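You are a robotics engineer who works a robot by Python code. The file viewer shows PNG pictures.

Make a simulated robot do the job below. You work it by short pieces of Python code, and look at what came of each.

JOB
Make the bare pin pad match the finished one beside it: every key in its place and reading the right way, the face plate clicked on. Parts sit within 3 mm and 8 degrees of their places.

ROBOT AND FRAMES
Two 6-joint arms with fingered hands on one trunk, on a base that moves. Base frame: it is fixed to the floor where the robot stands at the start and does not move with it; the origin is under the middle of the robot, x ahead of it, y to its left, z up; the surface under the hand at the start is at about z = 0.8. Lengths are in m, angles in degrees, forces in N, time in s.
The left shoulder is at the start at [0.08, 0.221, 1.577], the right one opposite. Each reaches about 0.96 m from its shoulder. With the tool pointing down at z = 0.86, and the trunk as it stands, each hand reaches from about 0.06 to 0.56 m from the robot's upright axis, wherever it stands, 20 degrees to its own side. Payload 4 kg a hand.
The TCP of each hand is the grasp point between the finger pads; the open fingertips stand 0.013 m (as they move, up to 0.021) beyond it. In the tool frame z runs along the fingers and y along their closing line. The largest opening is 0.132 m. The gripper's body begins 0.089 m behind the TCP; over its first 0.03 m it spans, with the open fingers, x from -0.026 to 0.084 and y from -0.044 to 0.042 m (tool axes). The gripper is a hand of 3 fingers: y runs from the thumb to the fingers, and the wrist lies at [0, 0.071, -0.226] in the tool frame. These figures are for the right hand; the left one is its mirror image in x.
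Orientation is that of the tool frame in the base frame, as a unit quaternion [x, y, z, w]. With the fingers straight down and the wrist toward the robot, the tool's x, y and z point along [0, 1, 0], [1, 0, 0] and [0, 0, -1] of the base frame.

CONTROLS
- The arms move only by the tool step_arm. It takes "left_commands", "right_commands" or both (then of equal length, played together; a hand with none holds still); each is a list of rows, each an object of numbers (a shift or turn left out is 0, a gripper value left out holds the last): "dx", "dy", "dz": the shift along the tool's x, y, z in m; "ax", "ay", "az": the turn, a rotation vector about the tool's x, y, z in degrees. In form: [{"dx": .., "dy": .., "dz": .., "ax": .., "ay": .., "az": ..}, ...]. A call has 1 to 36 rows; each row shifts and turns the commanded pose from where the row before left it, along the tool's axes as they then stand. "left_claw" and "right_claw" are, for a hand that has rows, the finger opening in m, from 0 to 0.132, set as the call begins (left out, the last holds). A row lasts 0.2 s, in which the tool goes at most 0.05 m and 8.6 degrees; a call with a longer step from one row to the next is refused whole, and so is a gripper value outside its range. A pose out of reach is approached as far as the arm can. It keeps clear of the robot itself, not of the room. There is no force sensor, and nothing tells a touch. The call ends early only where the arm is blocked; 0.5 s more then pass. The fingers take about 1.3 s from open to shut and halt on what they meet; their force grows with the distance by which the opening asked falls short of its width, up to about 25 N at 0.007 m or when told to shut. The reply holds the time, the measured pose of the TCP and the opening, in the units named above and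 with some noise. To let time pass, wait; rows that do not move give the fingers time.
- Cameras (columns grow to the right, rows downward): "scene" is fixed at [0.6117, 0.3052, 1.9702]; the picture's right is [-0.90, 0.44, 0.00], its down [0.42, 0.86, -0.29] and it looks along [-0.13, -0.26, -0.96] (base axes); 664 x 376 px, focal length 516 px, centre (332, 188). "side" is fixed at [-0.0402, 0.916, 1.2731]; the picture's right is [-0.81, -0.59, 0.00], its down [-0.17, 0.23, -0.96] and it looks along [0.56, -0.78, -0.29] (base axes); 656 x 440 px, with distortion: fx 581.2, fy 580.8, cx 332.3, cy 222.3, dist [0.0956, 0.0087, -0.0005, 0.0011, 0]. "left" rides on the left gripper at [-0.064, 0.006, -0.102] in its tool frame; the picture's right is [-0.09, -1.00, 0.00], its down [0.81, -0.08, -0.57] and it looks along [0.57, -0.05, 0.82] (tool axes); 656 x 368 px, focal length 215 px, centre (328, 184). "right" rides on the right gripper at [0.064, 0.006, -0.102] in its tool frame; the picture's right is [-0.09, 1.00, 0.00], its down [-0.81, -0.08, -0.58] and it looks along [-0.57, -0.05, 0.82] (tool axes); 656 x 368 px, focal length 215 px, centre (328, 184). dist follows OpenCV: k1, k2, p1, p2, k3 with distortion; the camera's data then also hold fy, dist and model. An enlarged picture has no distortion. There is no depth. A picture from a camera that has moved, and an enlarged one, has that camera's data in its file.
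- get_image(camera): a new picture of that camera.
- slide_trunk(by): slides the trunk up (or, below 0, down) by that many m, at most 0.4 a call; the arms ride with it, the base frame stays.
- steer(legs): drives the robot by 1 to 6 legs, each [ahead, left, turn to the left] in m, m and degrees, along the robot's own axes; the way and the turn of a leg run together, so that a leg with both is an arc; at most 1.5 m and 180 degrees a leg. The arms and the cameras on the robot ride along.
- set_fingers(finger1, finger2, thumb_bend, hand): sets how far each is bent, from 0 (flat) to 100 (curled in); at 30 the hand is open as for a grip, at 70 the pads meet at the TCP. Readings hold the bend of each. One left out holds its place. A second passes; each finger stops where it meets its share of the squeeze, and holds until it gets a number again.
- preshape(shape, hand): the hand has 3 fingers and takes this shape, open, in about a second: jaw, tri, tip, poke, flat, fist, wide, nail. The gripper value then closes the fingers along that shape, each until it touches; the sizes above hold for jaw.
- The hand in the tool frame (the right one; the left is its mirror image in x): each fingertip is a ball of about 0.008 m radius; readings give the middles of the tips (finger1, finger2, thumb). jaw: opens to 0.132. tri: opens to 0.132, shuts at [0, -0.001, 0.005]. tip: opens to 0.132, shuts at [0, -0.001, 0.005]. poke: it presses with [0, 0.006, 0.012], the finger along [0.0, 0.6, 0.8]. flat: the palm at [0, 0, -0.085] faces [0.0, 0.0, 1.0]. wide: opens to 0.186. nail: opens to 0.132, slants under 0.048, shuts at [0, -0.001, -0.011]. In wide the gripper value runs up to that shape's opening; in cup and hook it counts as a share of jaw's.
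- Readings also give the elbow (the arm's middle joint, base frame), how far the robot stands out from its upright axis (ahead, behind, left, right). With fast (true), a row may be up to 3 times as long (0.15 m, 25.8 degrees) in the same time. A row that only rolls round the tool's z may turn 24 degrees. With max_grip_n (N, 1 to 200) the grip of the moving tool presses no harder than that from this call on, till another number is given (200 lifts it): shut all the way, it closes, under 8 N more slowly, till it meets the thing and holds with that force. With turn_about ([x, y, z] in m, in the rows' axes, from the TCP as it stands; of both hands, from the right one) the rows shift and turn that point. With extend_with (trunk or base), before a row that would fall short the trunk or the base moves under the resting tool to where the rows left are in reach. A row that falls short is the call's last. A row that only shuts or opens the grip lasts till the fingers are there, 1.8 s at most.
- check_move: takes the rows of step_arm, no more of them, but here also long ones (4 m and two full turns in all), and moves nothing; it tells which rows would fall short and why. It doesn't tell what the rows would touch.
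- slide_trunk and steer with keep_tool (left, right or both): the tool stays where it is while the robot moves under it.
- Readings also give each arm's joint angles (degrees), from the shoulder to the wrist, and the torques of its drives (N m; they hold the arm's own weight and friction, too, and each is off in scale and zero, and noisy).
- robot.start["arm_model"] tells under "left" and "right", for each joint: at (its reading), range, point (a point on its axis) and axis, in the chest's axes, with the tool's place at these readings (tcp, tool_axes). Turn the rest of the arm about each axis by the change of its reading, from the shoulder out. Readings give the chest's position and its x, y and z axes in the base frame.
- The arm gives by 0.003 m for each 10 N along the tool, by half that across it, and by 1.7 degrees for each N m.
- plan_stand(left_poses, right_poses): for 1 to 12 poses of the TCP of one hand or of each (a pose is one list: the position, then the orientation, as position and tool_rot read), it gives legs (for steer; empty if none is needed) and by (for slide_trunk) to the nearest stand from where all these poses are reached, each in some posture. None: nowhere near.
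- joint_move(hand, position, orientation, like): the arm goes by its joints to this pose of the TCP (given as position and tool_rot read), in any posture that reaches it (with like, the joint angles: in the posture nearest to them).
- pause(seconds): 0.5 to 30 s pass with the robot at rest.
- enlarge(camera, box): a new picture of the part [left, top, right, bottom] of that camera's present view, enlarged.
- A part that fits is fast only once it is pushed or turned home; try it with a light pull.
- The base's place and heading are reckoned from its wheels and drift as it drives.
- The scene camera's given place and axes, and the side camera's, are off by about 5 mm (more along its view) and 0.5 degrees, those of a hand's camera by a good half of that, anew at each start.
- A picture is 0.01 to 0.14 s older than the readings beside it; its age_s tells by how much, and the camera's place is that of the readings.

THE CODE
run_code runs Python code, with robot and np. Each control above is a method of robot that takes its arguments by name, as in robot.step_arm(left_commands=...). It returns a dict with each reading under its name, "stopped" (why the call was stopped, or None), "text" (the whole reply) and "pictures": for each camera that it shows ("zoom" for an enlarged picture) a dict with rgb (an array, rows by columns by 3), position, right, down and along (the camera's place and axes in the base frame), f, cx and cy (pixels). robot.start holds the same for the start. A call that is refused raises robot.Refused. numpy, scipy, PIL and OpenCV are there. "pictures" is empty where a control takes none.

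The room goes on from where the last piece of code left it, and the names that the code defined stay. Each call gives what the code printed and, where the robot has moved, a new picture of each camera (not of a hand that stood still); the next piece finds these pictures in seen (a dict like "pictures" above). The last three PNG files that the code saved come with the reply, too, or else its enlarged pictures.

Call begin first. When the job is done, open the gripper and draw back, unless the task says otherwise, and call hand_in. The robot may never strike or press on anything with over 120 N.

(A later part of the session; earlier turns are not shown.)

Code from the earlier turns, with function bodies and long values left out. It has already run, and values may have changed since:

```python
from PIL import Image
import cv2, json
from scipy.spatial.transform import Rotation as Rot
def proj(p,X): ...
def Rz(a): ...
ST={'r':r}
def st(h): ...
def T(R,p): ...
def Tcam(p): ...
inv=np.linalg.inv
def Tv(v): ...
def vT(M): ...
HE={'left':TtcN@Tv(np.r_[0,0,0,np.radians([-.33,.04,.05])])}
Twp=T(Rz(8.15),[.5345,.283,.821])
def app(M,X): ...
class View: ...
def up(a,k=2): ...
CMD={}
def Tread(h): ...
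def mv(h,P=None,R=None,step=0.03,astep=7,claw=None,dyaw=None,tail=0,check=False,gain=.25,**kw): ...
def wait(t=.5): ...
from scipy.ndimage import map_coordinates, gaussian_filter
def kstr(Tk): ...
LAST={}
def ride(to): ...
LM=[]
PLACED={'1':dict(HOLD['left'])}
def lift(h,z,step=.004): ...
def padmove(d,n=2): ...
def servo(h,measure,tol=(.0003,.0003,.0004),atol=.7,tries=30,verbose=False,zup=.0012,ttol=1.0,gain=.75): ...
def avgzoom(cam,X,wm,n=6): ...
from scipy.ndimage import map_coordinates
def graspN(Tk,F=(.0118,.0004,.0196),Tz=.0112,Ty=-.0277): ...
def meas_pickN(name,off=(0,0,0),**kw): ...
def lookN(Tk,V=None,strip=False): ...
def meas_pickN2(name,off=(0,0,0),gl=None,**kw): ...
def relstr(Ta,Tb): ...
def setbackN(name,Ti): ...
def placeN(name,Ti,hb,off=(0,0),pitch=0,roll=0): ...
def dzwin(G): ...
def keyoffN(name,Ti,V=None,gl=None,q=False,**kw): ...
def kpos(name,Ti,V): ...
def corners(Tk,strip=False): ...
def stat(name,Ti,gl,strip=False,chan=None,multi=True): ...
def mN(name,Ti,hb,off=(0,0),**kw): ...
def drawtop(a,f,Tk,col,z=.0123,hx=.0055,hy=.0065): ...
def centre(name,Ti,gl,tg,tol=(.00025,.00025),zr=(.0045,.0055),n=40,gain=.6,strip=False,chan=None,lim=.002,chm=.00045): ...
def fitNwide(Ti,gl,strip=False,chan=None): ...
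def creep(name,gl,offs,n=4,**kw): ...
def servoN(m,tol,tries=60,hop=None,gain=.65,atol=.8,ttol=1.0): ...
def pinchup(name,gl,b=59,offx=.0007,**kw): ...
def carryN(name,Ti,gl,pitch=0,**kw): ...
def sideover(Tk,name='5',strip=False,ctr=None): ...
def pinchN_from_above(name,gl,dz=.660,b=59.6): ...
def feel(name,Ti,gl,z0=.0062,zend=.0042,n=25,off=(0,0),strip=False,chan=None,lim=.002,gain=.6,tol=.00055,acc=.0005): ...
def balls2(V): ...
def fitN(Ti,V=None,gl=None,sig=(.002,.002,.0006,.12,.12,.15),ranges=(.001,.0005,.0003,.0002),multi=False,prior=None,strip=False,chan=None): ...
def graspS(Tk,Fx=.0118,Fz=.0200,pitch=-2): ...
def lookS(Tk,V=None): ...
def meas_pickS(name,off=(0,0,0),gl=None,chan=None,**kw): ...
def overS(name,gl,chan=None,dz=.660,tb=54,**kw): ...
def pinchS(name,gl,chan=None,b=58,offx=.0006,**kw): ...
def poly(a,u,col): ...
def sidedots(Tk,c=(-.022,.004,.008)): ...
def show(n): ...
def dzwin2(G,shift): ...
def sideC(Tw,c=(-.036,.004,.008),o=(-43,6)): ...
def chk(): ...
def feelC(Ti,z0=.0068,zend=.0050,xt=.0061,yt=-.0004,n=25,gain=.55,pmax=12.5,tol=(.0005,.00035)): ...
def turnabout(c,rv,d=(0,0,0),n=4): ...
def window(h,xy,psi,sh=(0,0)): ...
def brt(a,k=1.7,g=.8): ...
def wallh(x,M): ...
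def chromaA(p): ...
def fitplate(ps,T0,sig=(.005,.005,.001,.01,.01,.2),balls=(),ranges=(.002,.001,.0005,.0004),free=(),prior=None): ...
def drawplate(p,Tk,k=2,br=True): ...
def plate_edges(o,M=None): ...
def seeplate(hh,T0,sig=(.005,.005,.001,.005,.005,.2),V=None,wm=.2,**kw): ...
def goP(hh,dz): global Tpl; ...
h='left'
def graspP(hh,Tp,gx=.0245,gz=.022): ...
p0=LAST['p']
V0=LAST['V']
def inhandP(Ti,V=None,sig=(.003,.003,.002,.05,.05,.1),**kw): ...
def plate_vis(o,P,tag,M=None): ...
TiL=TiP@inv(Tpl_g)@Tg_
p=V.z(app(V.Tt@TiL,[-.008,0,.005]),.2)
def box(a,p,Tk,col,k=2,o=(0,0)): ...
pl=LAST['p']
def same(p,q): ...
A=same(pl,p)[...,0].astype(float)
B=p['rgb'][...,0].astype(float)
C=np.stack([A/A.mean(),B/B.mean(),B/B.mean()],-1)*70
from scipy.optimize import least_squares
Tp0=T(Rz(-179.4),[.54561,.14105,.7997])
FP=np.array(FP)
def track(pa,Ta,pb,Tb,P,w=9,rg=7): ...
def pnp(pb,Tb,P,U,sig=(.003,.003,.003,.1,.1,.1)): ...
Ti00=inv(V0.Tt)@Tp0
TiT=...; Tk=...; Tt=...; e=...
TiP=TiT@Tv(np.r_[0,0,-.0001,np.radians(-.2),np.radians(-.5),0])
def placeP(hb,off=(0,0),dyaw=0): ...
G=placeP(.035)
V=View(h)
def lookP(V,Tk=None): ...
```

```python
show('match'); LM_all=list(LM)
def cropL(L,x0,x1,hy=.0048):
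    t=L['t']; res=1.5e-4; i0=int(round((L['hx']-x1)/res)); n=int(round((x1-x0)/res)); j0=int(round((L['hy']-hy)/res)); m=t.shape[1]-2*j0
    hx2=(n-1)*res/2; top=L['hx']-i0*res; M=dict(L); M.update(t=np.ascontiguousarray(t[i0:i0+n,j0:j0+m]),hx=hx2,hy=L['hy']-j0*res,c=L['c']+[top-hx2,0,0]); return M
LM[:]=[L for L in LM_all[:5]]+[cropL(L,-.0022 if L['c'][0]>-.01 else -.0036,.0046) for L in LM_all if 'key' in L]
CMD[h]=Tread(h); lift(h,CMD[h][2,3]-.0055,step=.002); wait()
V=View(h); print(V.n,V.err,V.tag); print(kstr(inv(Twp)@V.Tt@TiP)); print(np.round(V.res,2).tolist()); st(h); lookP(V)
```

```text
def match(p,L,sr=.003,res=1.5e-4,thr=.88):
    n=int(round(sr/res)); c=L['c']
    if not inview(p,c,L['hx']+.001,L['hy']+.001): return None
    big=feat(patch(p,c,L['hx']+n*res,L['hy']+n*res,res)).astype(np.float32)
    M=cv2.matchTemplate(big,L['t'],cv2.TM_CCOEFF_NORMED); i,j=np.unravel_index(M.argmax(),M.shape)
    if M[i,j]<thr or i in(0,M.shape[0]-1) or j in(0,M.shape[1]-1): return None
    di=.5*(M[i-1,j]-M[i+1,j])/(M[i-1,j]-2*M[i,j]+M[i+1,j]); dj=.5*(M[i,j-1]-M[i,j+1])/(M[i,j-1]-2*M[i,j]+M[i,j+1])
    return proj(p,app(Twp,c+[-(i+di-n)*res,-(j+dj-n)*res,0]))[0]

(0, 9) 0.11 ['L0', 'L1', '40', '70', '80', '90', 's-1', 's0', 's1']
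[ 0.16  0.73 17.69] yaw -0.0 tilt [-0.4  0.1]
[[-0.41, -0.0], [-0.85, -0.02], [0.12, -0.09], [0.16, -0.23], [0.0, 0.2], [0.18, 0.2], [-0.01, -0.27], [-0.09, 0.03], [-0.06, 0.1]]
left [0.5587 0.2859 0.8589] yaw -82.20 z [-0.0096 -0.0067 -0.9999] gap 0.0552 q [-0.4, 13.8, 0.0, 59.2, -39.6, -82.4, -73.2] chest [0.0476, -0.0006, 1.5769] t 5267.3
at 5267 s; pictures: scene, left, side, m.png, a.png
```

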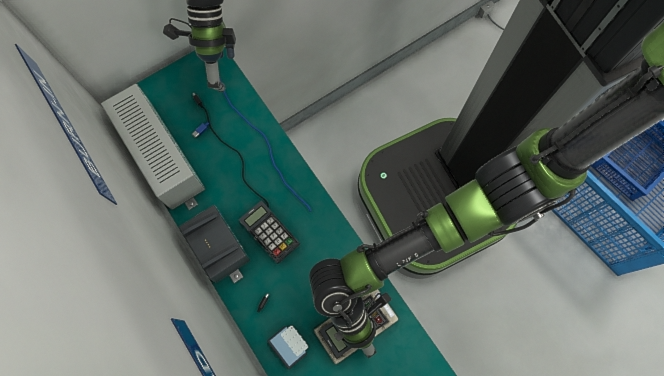

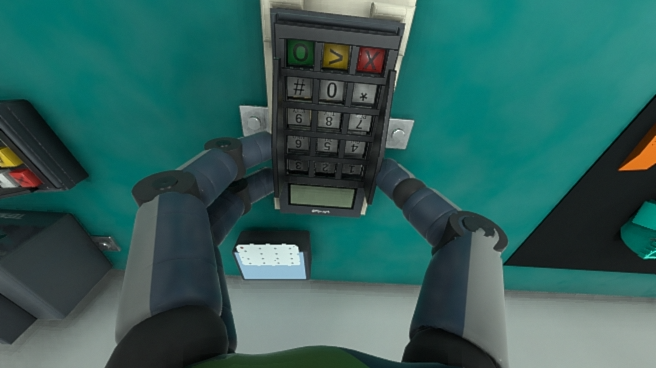

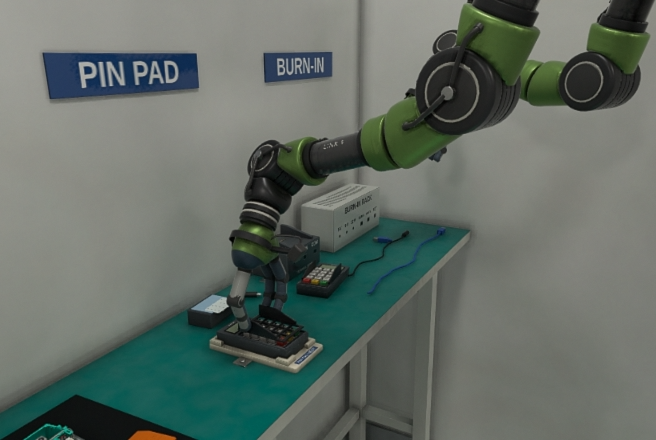

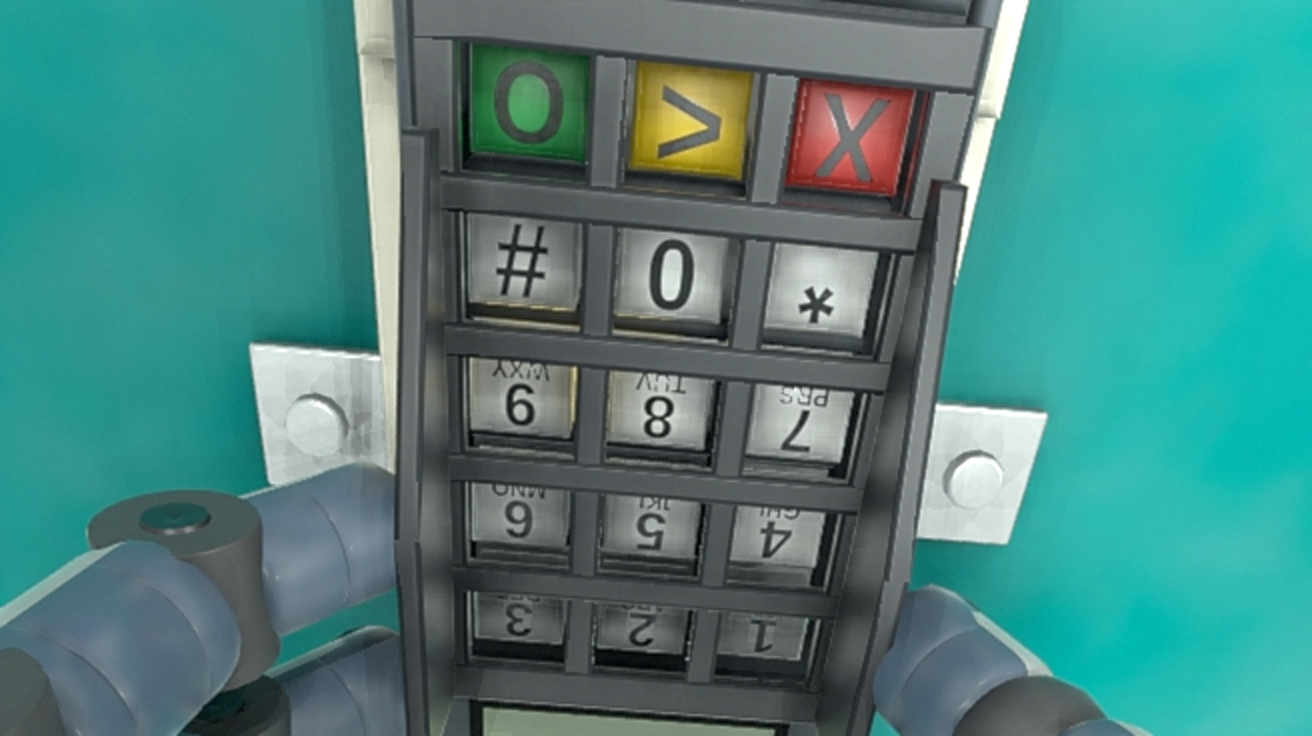

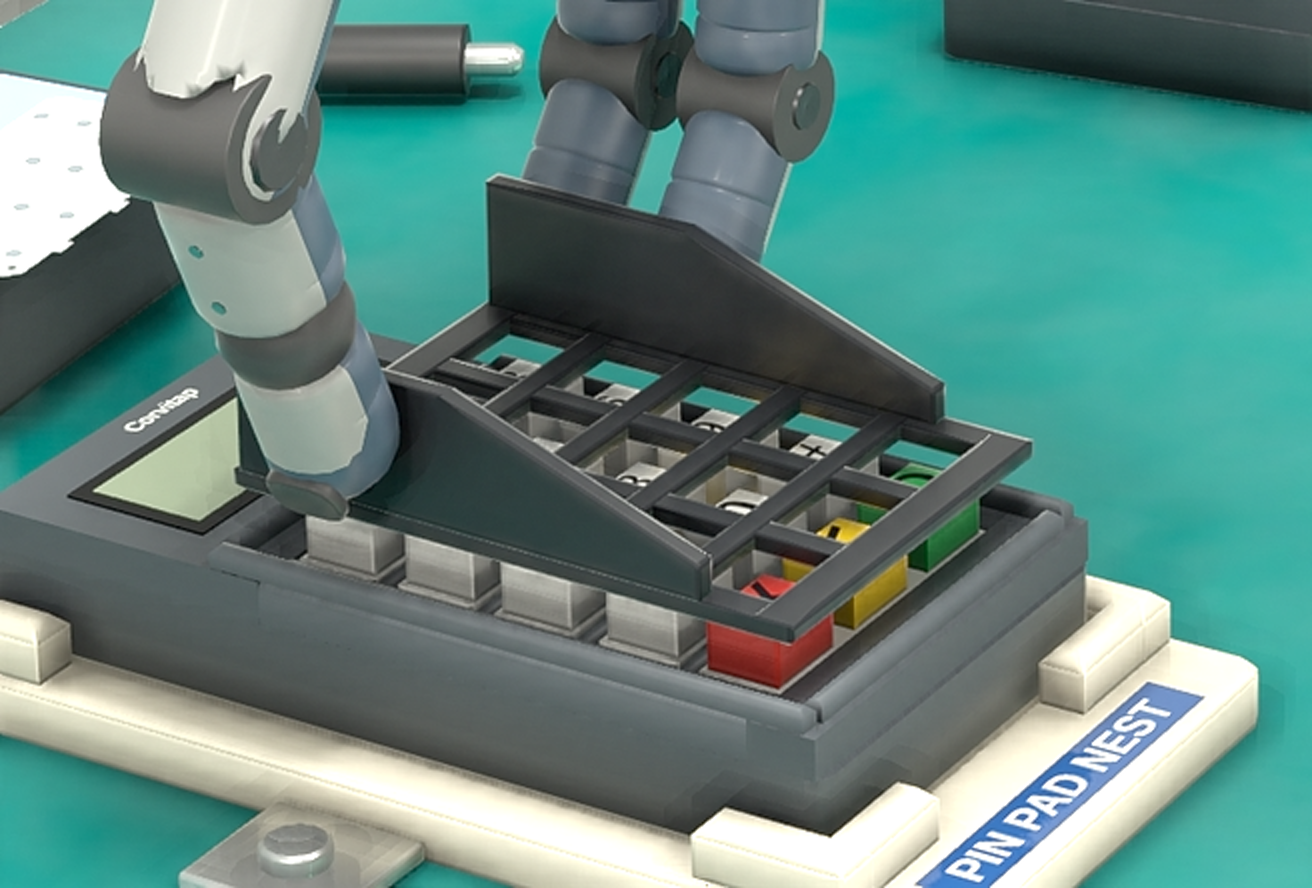

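```python
print({n:(list(d.keys()),None if d.get('gl') is None else len(d['gl'][0])) for n,d in PLACED.items()})
OFFS={}
for L in LM_all:
    if 'key' not in L: continue
    n=L['key'][0]; k=int(L['key'][1:]); gl=PLACED[n].get('gl')
    if gl is None: continue
    P,Tg,Out=gl; m=np.abs(P[:,1]+k*.018)<.006; P=P[m]+[0,k*.018,0]; O=Out[m]; t=L['t']; gi,gj=np.gradient(t); res=1.5e-4; best=None
    for dy_ in np.radians(np.arange(-4,4.1,1)) if n not in 'sc' else [0]:
        R=Rot.from_rotvec([0,0,dy_]).as_matrix(); Q=P@R.T; O2=O@R.T
        for dx in np.arange(-.0012,.00121,.0001):
            for dy in np.arange(-.0012,.00121,.0001):
                I=(L['hx']-Q[:,0]-dx)/res; J=(L['hy']-Q[:,1]-dy)/res
                s=(map_coordinates(gi,[I,J],order=1)*O2[:,0]+map_coordinates(gj,[I,J],order=1)*O2[:,1]).mean()
                if best is None or s>best[0]: best=(s,dx,dy,np.degrees(dy_))
    OFFS[L['key']]=best; print(L['key'],len(P),'score %.2f dx %.1f dy %.1f yaw %.0f'%(best[0],best[1]*1000,best[2]*1000,best[3]))
```

```text
{'1': (['name', 'Ti', 'Ti0', 'gl', 'strip', 'chan'], 120), '4': (['name', 'Ti', 'Ti0', 'gl', 'strip', 'chan'], 120), '3': (['name', 'Ti', 'Ti0', 'gl', 'strip', 'chan'], 120), '6': (['name', 'Ti', 'Ti0', 'gl', 'strip', 'chan'], 120), '7': (['name', 'Ti', 'Ti0', 'gl', 'strip', 'chan'], 120), '9': (['name', 'Ti', 'Ti0', 'gl', 'strip', 'chan'], 120), '2': (['name', 'Ti', 'Ti0', 'gl', 'strip', 'chan'], 120), '5': (['name', 'Ti', 'Ti0', 'gl', 'strip', 'chan'], 120), '8': (['name', 'Ti', 'Ti0', 'gl', 'strip', 'chan'], 120), 's': (['name', 'Ti', 'Ti0', 'gl', 'strip', 'chan'], 240), 'c': (['name', 'Ti', 'Ti0', 'gl', 'strip', 'chan'], 240)}
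10 120 score 1.78 dx 0.0 dy 0.5 yaw 0
20 120 score 1.63 dx 0.6 dy 0.4 yaw 0
30 120 score 2.55 dx 0.6 dy -0.1 yaw 0
40 120 score 1.97 dx 0.2 dy 0.0 yaw 0
50 120 score 1.84 dx 0.5 dy 0.3 yaw 0
60 120 score 2.31 dx 0.4 dy -0.3 yaw -1
70 120 score 2.09 dx 0.2 dy 0.6 yaw 0
80 120 score 2.02 dx 0.2 dy -0.2 yaw -1
90 120 score 2.29 dx 0.2 dy -0.2 yaw 0
s-1 49 score 2.50 dx -0.3 dy 0.1 yaw 0
s0 30 score 2.22 dx -0.2 dy 0.1 yaw 0
s1 161 score 2.58 dx -0.1 dy 0.1 yaw 0
c-1 92 score 1.82 dx -0.3 dy 0.4 yaw 0
c0 57 score 2.22 dx -0.4 dy 0.4 yaw 0
c1 91 score 0.67 dx -0.4 dy 0.3 yaw 0
at 5267 s; pictures: none, as the robot has not moved
```

```python
def mP(hb,off=(.0001,.00015),pitch=0):
    def m():
        V=View(h); LAST['V']=V
        if sum(V.n)<5 or V.err>.35: raise Exception('pad fit %s %s'%(V.n,V.err))
        G=Twp@T(Rot.from_rotvec([0,np.radians(pitch),0]).as_matrix(),[off[0],off[1],hb])@inv(TiP); c=TiP[:3,3]; G[:3,3]+=G[:3,:3]@c-V.Tt[:3,:3]@c; return V.Tt,G
    return m
print(servo(h,mP(.0158,pitch=-.3),tol=(.0004,.0004,.0005),atol=.3,ttol=.5,tries=15)); V=LAST['V']; print(V.n,V.err,kstr(inv(Twp)@V.Tt@TiP))
FP2=np.array([[-.0438,b*.0298,.0023] for b in(-1,1)]+[[.043,b*.0285,.0208] for b in(-1,1)]+[[-.0305,b*.0285,.0065] for b in(-1,1)]+[[.009,b*.0285,.0208] for b in(-1,1)]+[[x,y,.0023] for x in(-.0385,-.024,-.008,.008,.024,.0385) for y in(-.009,.009,-.0262,.0262)]+[[.044,b*.0265,.0023] for b in(-1,1)])
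V2=View(h,False); PREF=V2.z(app(V2.Tt@TiP,[-.008,0,.005]),.2); TREF=V2.Tt@TiP
def trackP(Ti):
    V2=View(h,False); pb=V2.z(app(V2.Tt@TiP,[-.008,0,.005]),.2); U=track(PREF,TREF,pb,V2.Tt@Ti,FP2,w=5,rg=5); ok=U[:,2]>.6
    Tk,e=pnp(pb,V2.Tt@Ti,FP2[ok],U[ok,:2],sig=(.002,.002,.002,.04,.04,.04)); LAST['te']=(int(ok.sum()),float(e)); return inv(V2.Tt)@Tk
print(relstr(trackP(TiP),TiP),LAST['te']); lookP(V)
```

```text
True
(0, 10) 0.159 [-0.3   0.1  16.03] yaw -0.2 tilt [-0.5  0.3]
top [ 0.  0. -0.] bot [ 0.  0. -0.] rot [-0. -0. -0.] (34, 0.003)
at 5268 s; pictures: scene, side, m.png, a.png
```

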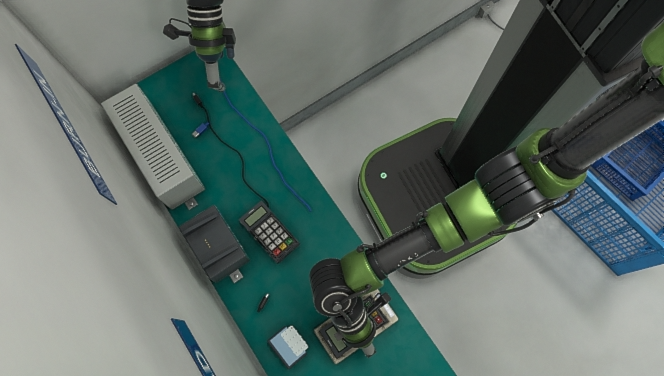

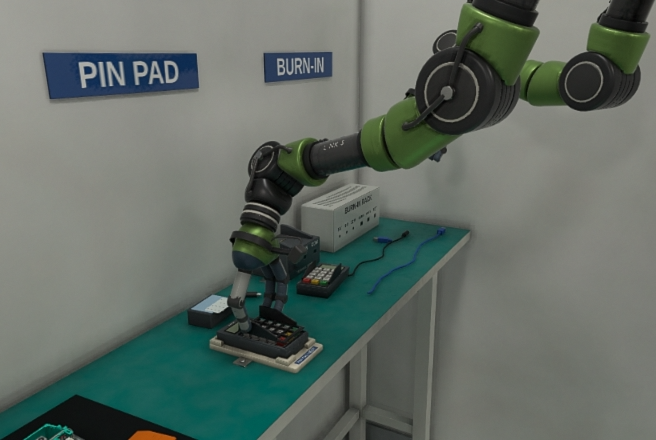

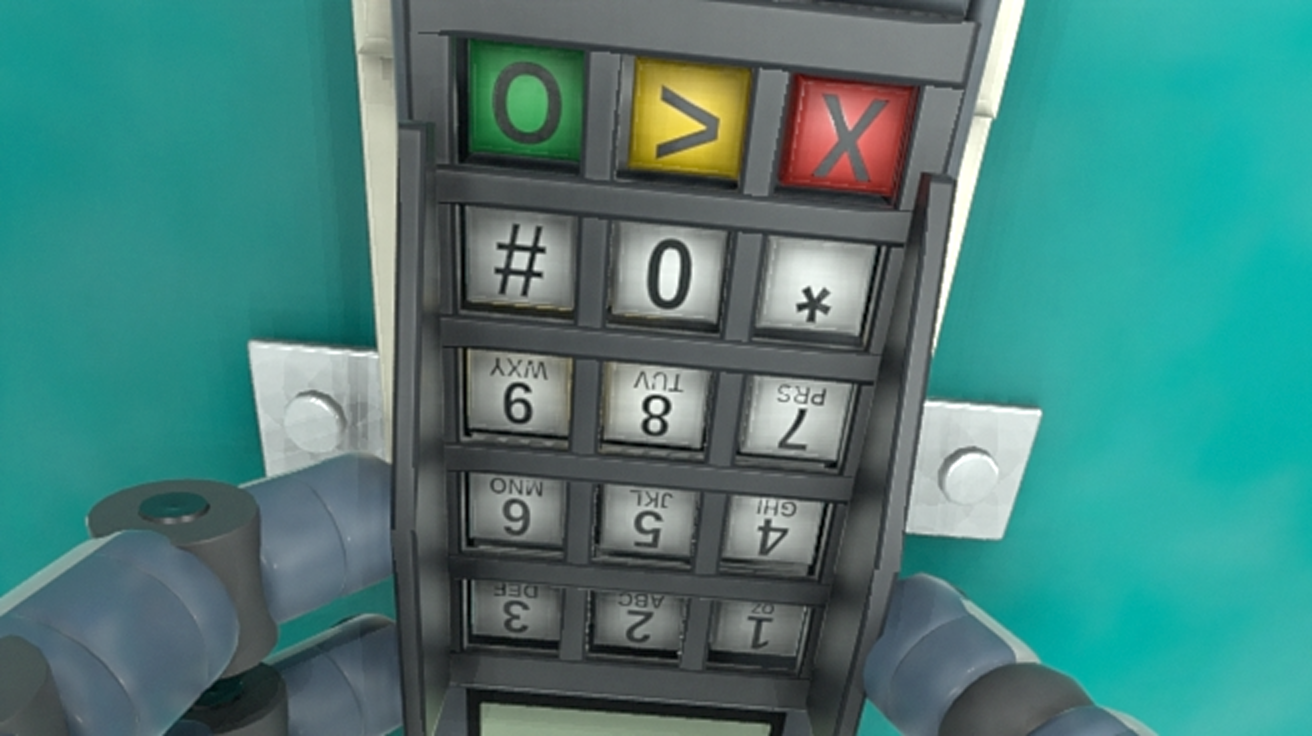

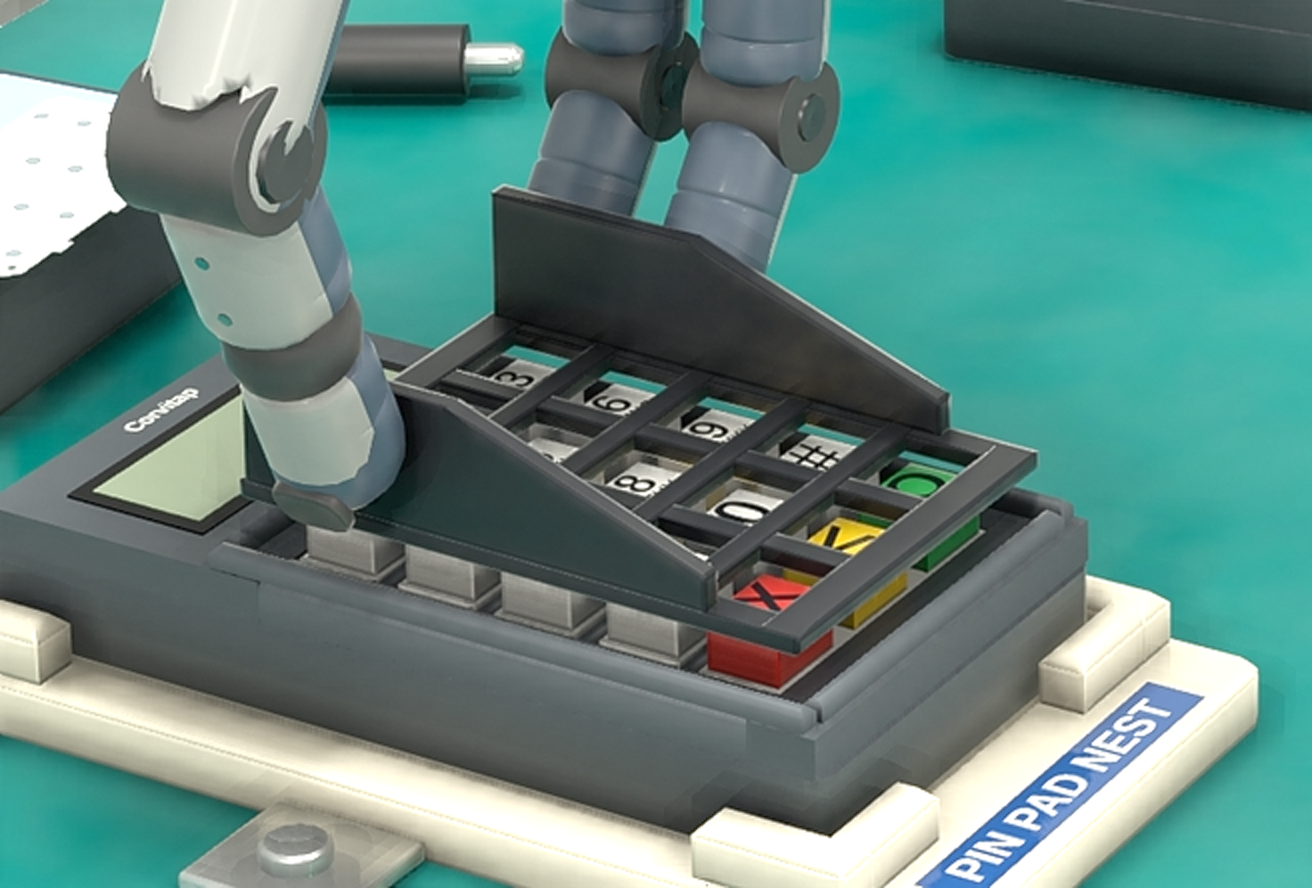

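```python
CP=np.array([[a*.044,b*.0297,0] for a in(-1,1) for b in(-1,1)]); TiC=TiP.copy()
def feelP(z0,zend,off=(.0001,.00015),n=20,dz=.0007,lim=.0012,gain=.6,tol=.0005):
    global TiC
    zt=z0
    for k in range(n):
        V=View(h); LAST['V']=V
        if sum(V.n)<4 or V.err>.4: raise Exception('pad fit %s %s'%(V.n,V.err))
        TiC=trackP(TiC); H0=inv(Twp)@V.Tt@TiP; Tk=inv(Twp)@V.Tt@TiC; x=H0[:3,3]; ch=np.linalg.norm(app(TiC,CP)-app(TiP,CP),axis=1).max()
        print(k,'zt %.1f'%(zt*1000),'hand',np.round(x*1000,2),'ch %.2f'%(ch*1000),'plate',np.round(Tk[:3,3]*1000,2),'rot',np.round(np.degrees(vT(Tk)[3:]),1),'cz',np.round(app(Tk,CP)[:,2]*1000,1),V.n[1],LAST['te'])
        if ch>lim: return 'moved'
        if x[2]<zend+.0003: return 'in'
        if k==n-1: return 'not yet'
        if np.all(np.abs(x[:2]-off)<tol) and x[2]<zt+.0005: zt=max(zt-dz,zend)
        d=(np.array([*off,zt])-x)*[gain,gain,.8]
        if np.abs(d).max()<.00015: d*=1.8
        CMD[h]=Tread(h); padmove(d,3)
print(feelP(.0152,.0118)); lookP(LAST['V']); print(ST['r']['left_fingertips'])
```

```text
0 zt 15.2 hand [-0.3   0.1  16.04] ch 0.01 plate [-0.3   0.1  16.03] rot [-0.3 -0.5 -0.2] cz [15.8 15.5 16.5 16.3] 10 (34, 0.003)
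1 zt 15.2 hand [-0.01  0.61 15.33] ch 0.10 plate [ 0.    0.6  15.29] rot [-0.3 -0.5 -0.1] cz [15.  14.7 15.9 15.6] 12 (34, 0.035)
2 zt 14.5 hand [-0.52  0.18 14.05] ch 0.08 plate [-0.52  0.19 14.09] rot [-0.3 -0.4 -0.2] cz [13.9 13.6 14.6 14.2] 12 (34, 0.067)
3 zt 14.5 hand [-0.42  0.24 14.3 ] ch 1.22 plate [-0.55  0.77 14.49] rot [-1.   0.1 -0.1] cz [15.1 14.1 14.9 13.9] 12 (33, 0.181)
moved
[[-0.0113, 0.0355, 0.0046], [0.0119, 0.0353, 0.0053], [0.0019, -0.0375, 0.004]]
at 5273 s; pictures: scene, side, m.png, a.png
```

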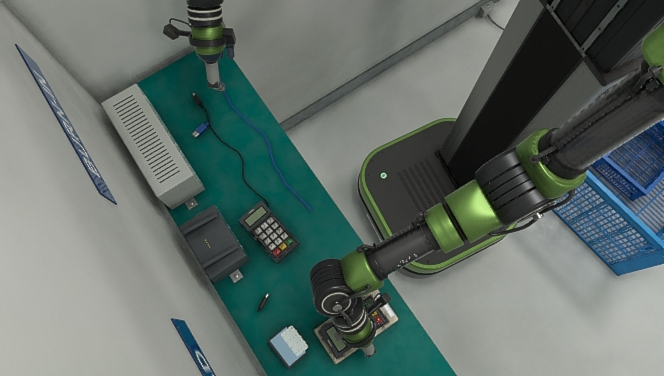

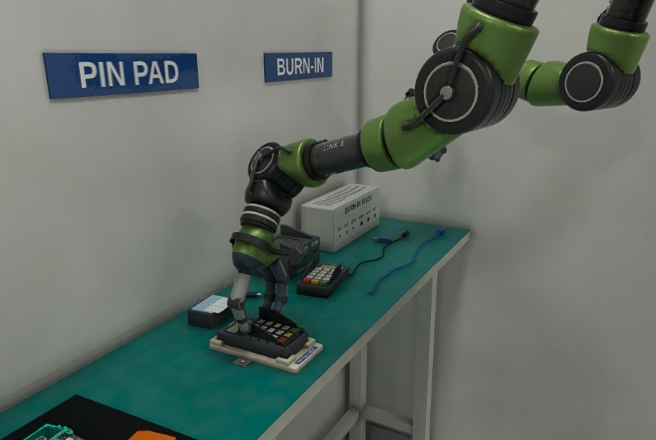

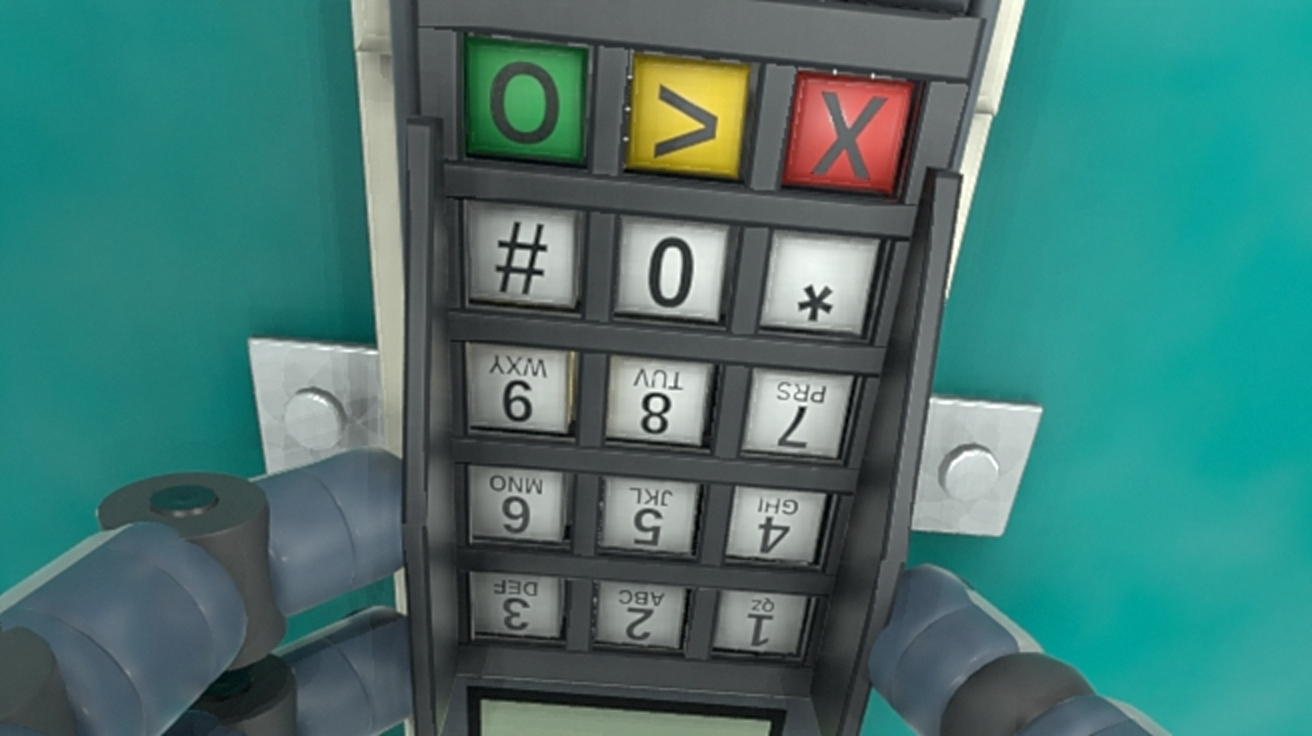

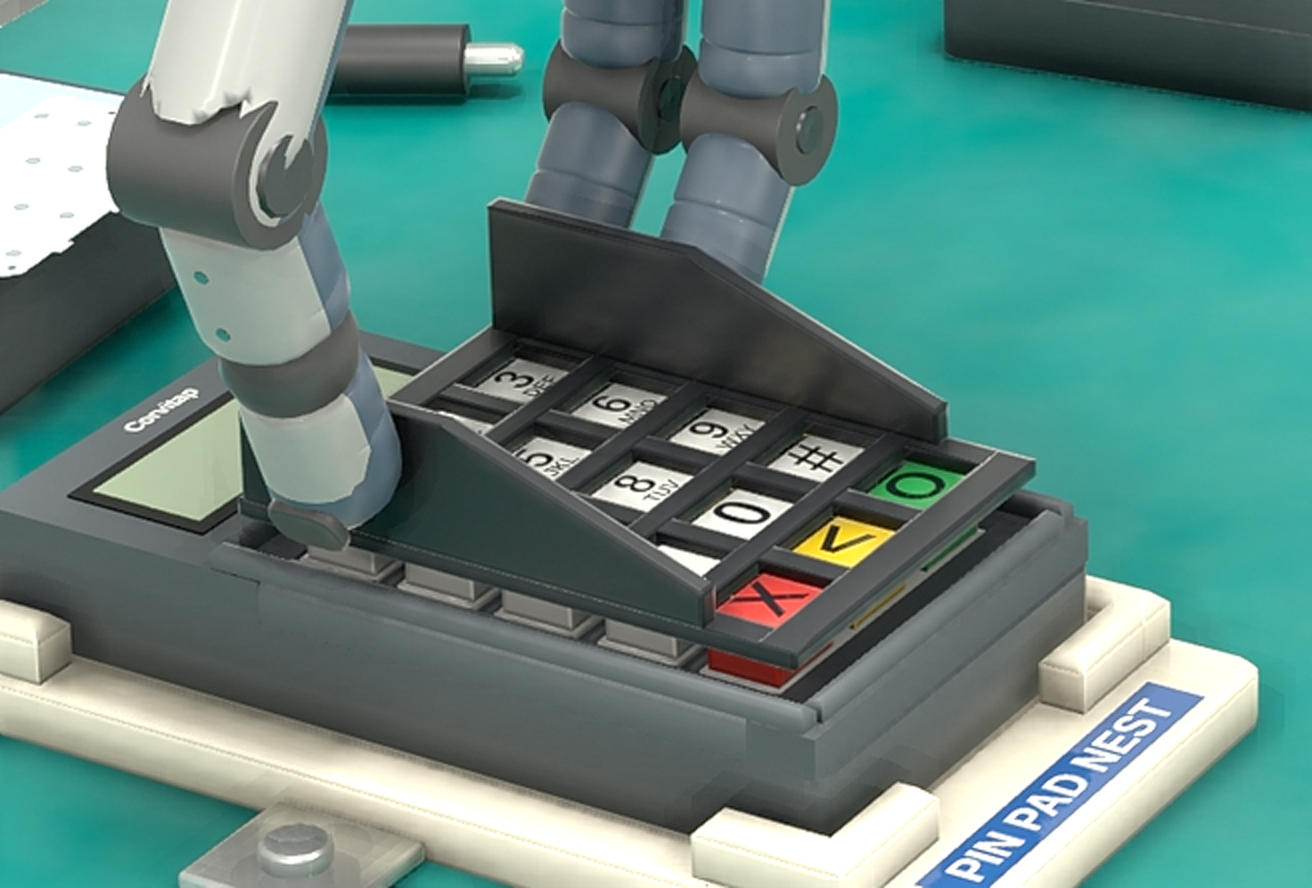

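```python
def feelP(zt,off=(.0001,.00015),n=8,lim=.002,gain=.6,stop=None):
    global TiC
    for k in range(n):
        V=View(h); LAST['V']=V
        if sum(V.n)<4 or V.err>.45: raise Exception('pad fit %s %s'%(V.n,V.err))
        TiC=trackP(TiC); H0=inv(Twp)@V.Tt@TiP; Tk=inv(Twp)@V.Tt@TiC; x=H0[:3,3]; ch=np.linalg.norm(app(TiC,CP)-app(TiP,CP),axis=1).max(); cz=app(Tk,CP)[:,2]; LAST['P']=Tk
        print(k,'hand',np.round(x*1000,2),'ch %.2f'%(ch*1000),'plate',np.round(Tk[:3,3]*1000,2),'rot',np.round(np.degrees(vT(Tk)[3:]),1),'cz',np.round(cz*1000,1),V.n[1],LAST['te'])
        if ch>lim: return 'moved'
        if stop and stop(Tk,cz,x): return 'ok'
        if k==n-1: return 'not yet'
        d=np.r_[(np.array(off)-Tk[:2,3])*gain,(zt-x[2])*.7]
        if np.abs(d).max()<.00015: d*=1.8
        CMD[h]=Tread(h); padmove(d,3)
CMD[h]=Tread(h); padmove([0,0,.001],2); print(feelP(.0153,n=1)); TiP=TiC.copy()
print(servo(h,mP(.0156,pitch=-.2),tol=(.0003,.0003,.0005),atol=.25,ttol=.4,tries=25),LAST['tries']); print(feelP(.0153,n=1)); print(ST['r']['left_fingertips'])
```

```text
0 hand [-0.31  0.49 15.49] ch 1.29 plate [-0.46  1.01 15.69] rot [-1.1  0.1 -0.1] cz [16.3 15.2 16.2 15.1] 11 (32, 0.203)
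not yet
True 8
0 hand [ 0.26 -0.14 15.66] ch 0.97 plate [ 0.3  -0.29 15.28] rot [ 0.4 -0.6 -0.2] cz [14.6 15.  15.5 15.9] 11 (34, 0.182)
not yet
[[-0.0113, 0.0355, 0.0046], [0.0119, 0.0353, 0.0053], [0.0001, -0.0356, 0.0042]]
at 5282 s; pictures: scene, side, 16831_zoom.png, 16832_zoom.png, 16834_zoom.png
```

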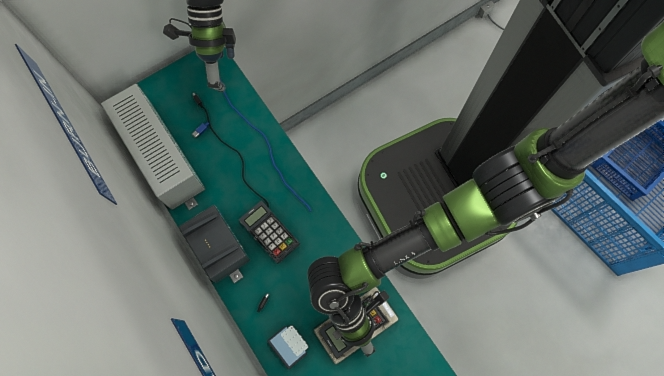

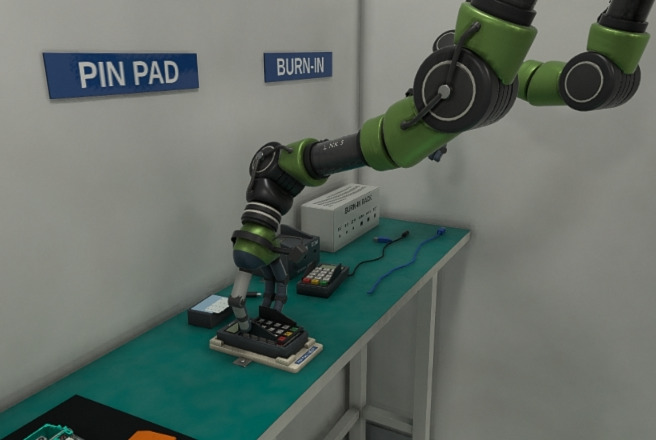

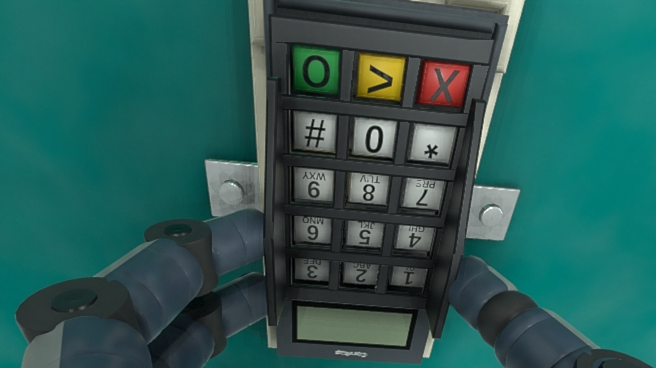

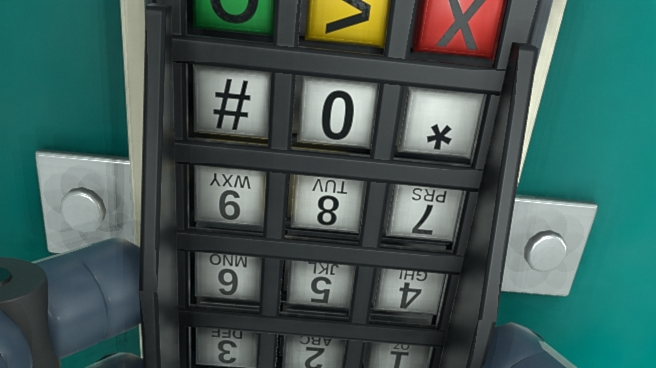

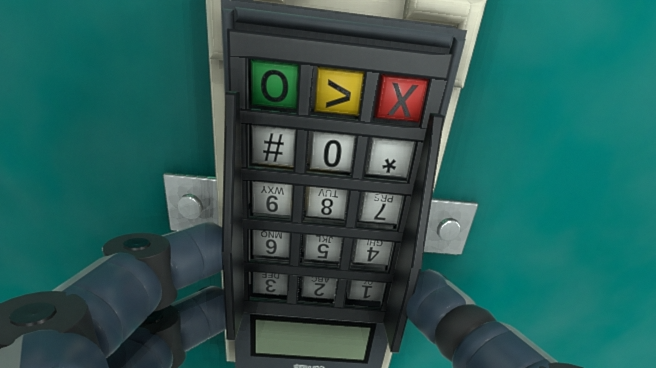

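```python
TiP=TiC.copy()
print(feelP(.0146,n=4,stop=lambda Tk,cz,x:np.all(np.abs(Tk[:2,3]-[.0001,.00015])<.00035) and x[2]<.015))
print(feelP(.0132,n=5,stop=lambda Tk,cz,x:cz.max()<.0134)); lookP(LAST['V']); print(ST['r']['left_fingertips'],ST['r']['left_joint torques'])
```

```text
0 hand [ 0.3  -0.29 15.28] ch 0.15 plate [ 0.34 -0.3  15.26] rot [ 0.4 -0.7 -0.2] cz [14.5 14.9 15.6 16. ] 11 (34, 0.178)
1 hand [ 0.48  0.01 15.12] ch 0.82 plate [ 0.34 -0.19 15.37] rot [ 0.1 -0.   0. ] cz [15.3 15.4 15.4 15.4] 11 (33, 0.221)
2 hand [ 0.01  0.66 14.92] ch 0.66 plate [-0.04  0.39 15.07] rot [ 0.2 -0.2  0.3] cz [14.8 15.  15.1 15.4] 11 (34, 0.3)
ok
0 hand [ 0.01  0.65 14.92] ch 0.70 plate [-0.06  0.39 15.08] rot [ 0.2 -0.2  0.2] cz [14.8 15.  15.1 15.3] 11 (34, 0.272)
1 hand [-0.52  1.19 15.1 ] ch 1.05 plate [-0.58  0.89 15.43] rot [ 0.5 -0.3  0.5] cz [14.9 15.5 15.4 15.9] 12 (32, 0.21)
2 hand [-0.52  0.27 13.4 ] ch 1.73 plate [-0.8   0.06 14.02] rot [0.8 0.2 0.5] cz [13.7 14.6 13.5 14.3] 12 (32, 0.164)
3 hand [-0.29  0.04 12.06] ch 2.63 plate [-0.83 -0.18 12.97] rot [0.6 0.1 0.4] cz [12.7 13.3 12.6 13.2] 11 (31, 0.317)
moved
[[-0.0113, 0.0355, 0.0046], [0.0119, 0.0353, 0.0053], [0.0001, -0.0356, 0.0042]] [0.13, 14.21, -0.2, 6.28, -0.49, 0.11, 0.23]
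at 5290 s; pictures: scene, left, side, m.png, a.png
```

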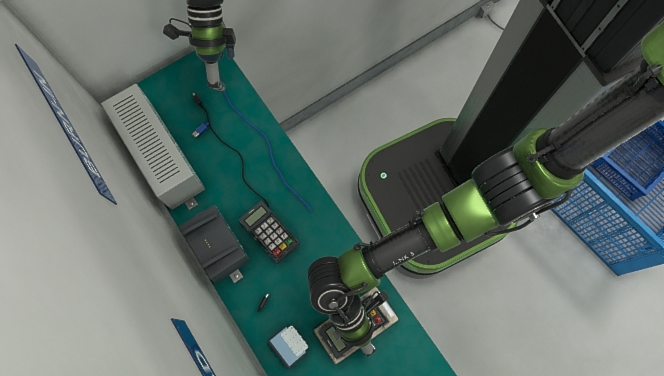

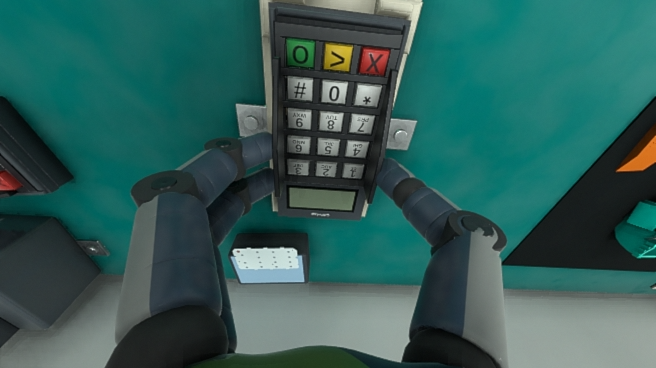

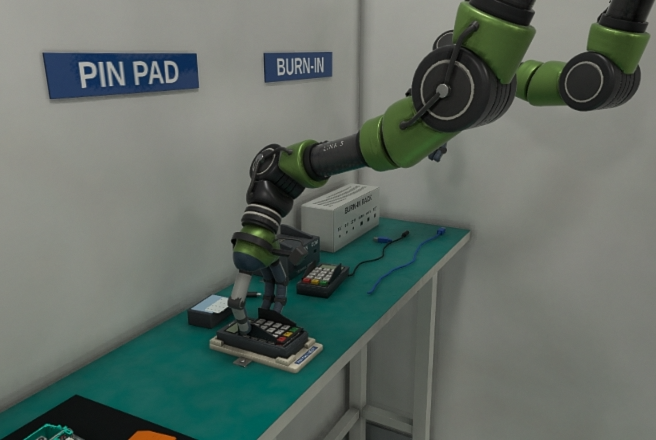

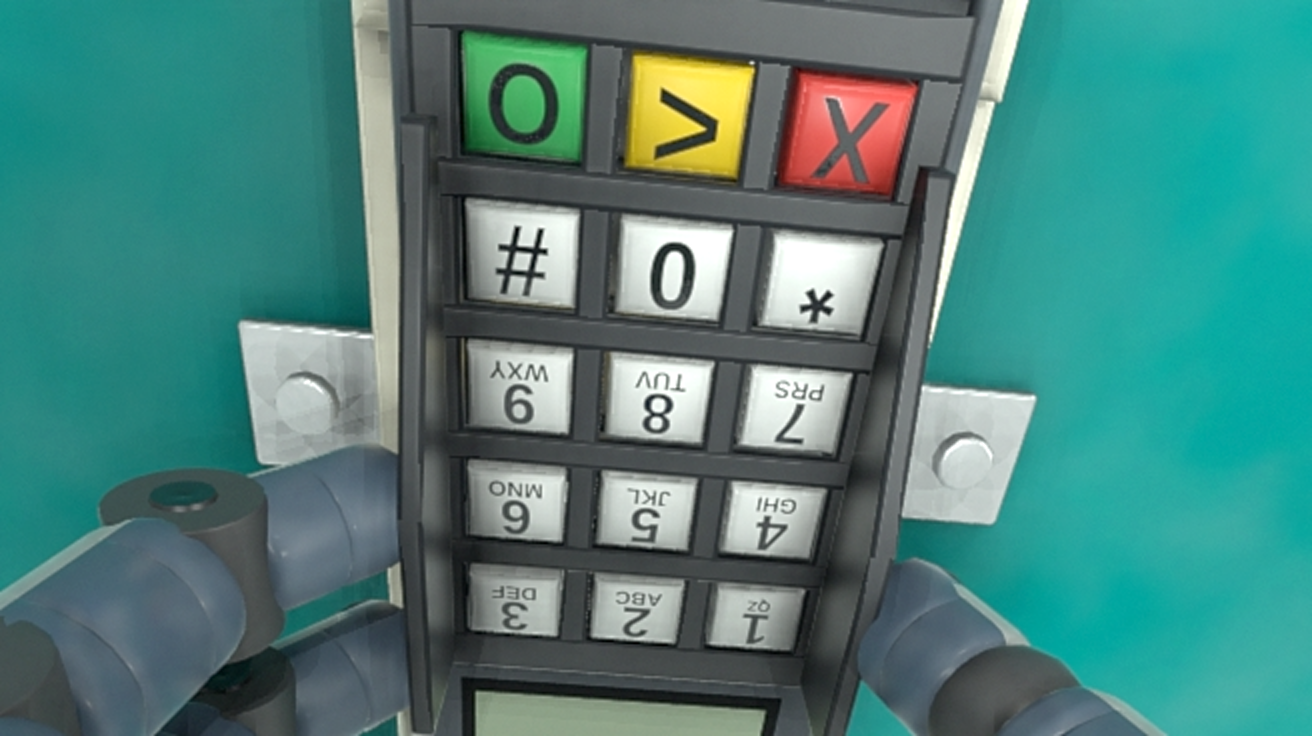

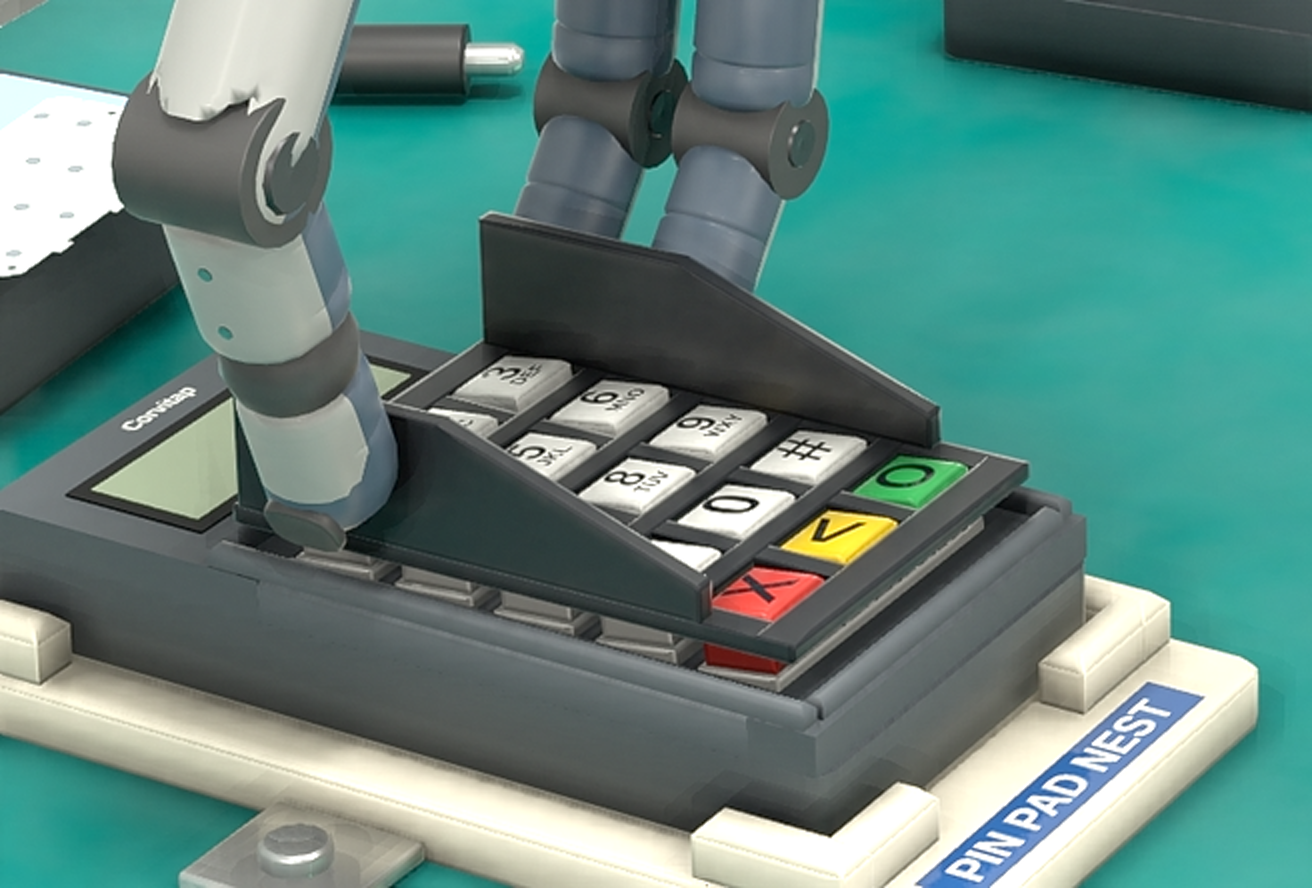

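```python
LM_keys=list(LM); LM[:]=[L for L in LM_all if 'key' not in L]
V=View(h); print(V.n,V.err,V.tag,kstr(inv(Twp)@V.Tt@TiC))
CMD[h]=Tread(h); padmove([-.0013,0,0],4); TiC=trackP(TiC)
V=View(h); print(V.n,V.err,V.tag,kstr(inv(Twp)@V.Tt@TiC)); lookP(V)
p=V.z(app(Twp,[-.04,0,.01]),.11); Image.fromarray(up(brt(p['rgb'],1.5),2)).save('b.png')
```

```text
(0, 6) 0.131 ['L0', 'L1', 'L2', 'L3', 'L11', 'L12'] [ 1.42 -0.23 11.98] yaw 0.4 tilt [ 1.1 -0.5]
(0, 6) 0.134 ['L0', 'L1', 'L2', 'L3', 'L11', 'L12'] [ 0.63 -0.6  12.45] yaw 0.4 tilt [ 0.1 -1.3]
at 5292 s; pictures: scene, side, m.png, a.png, b.png
```

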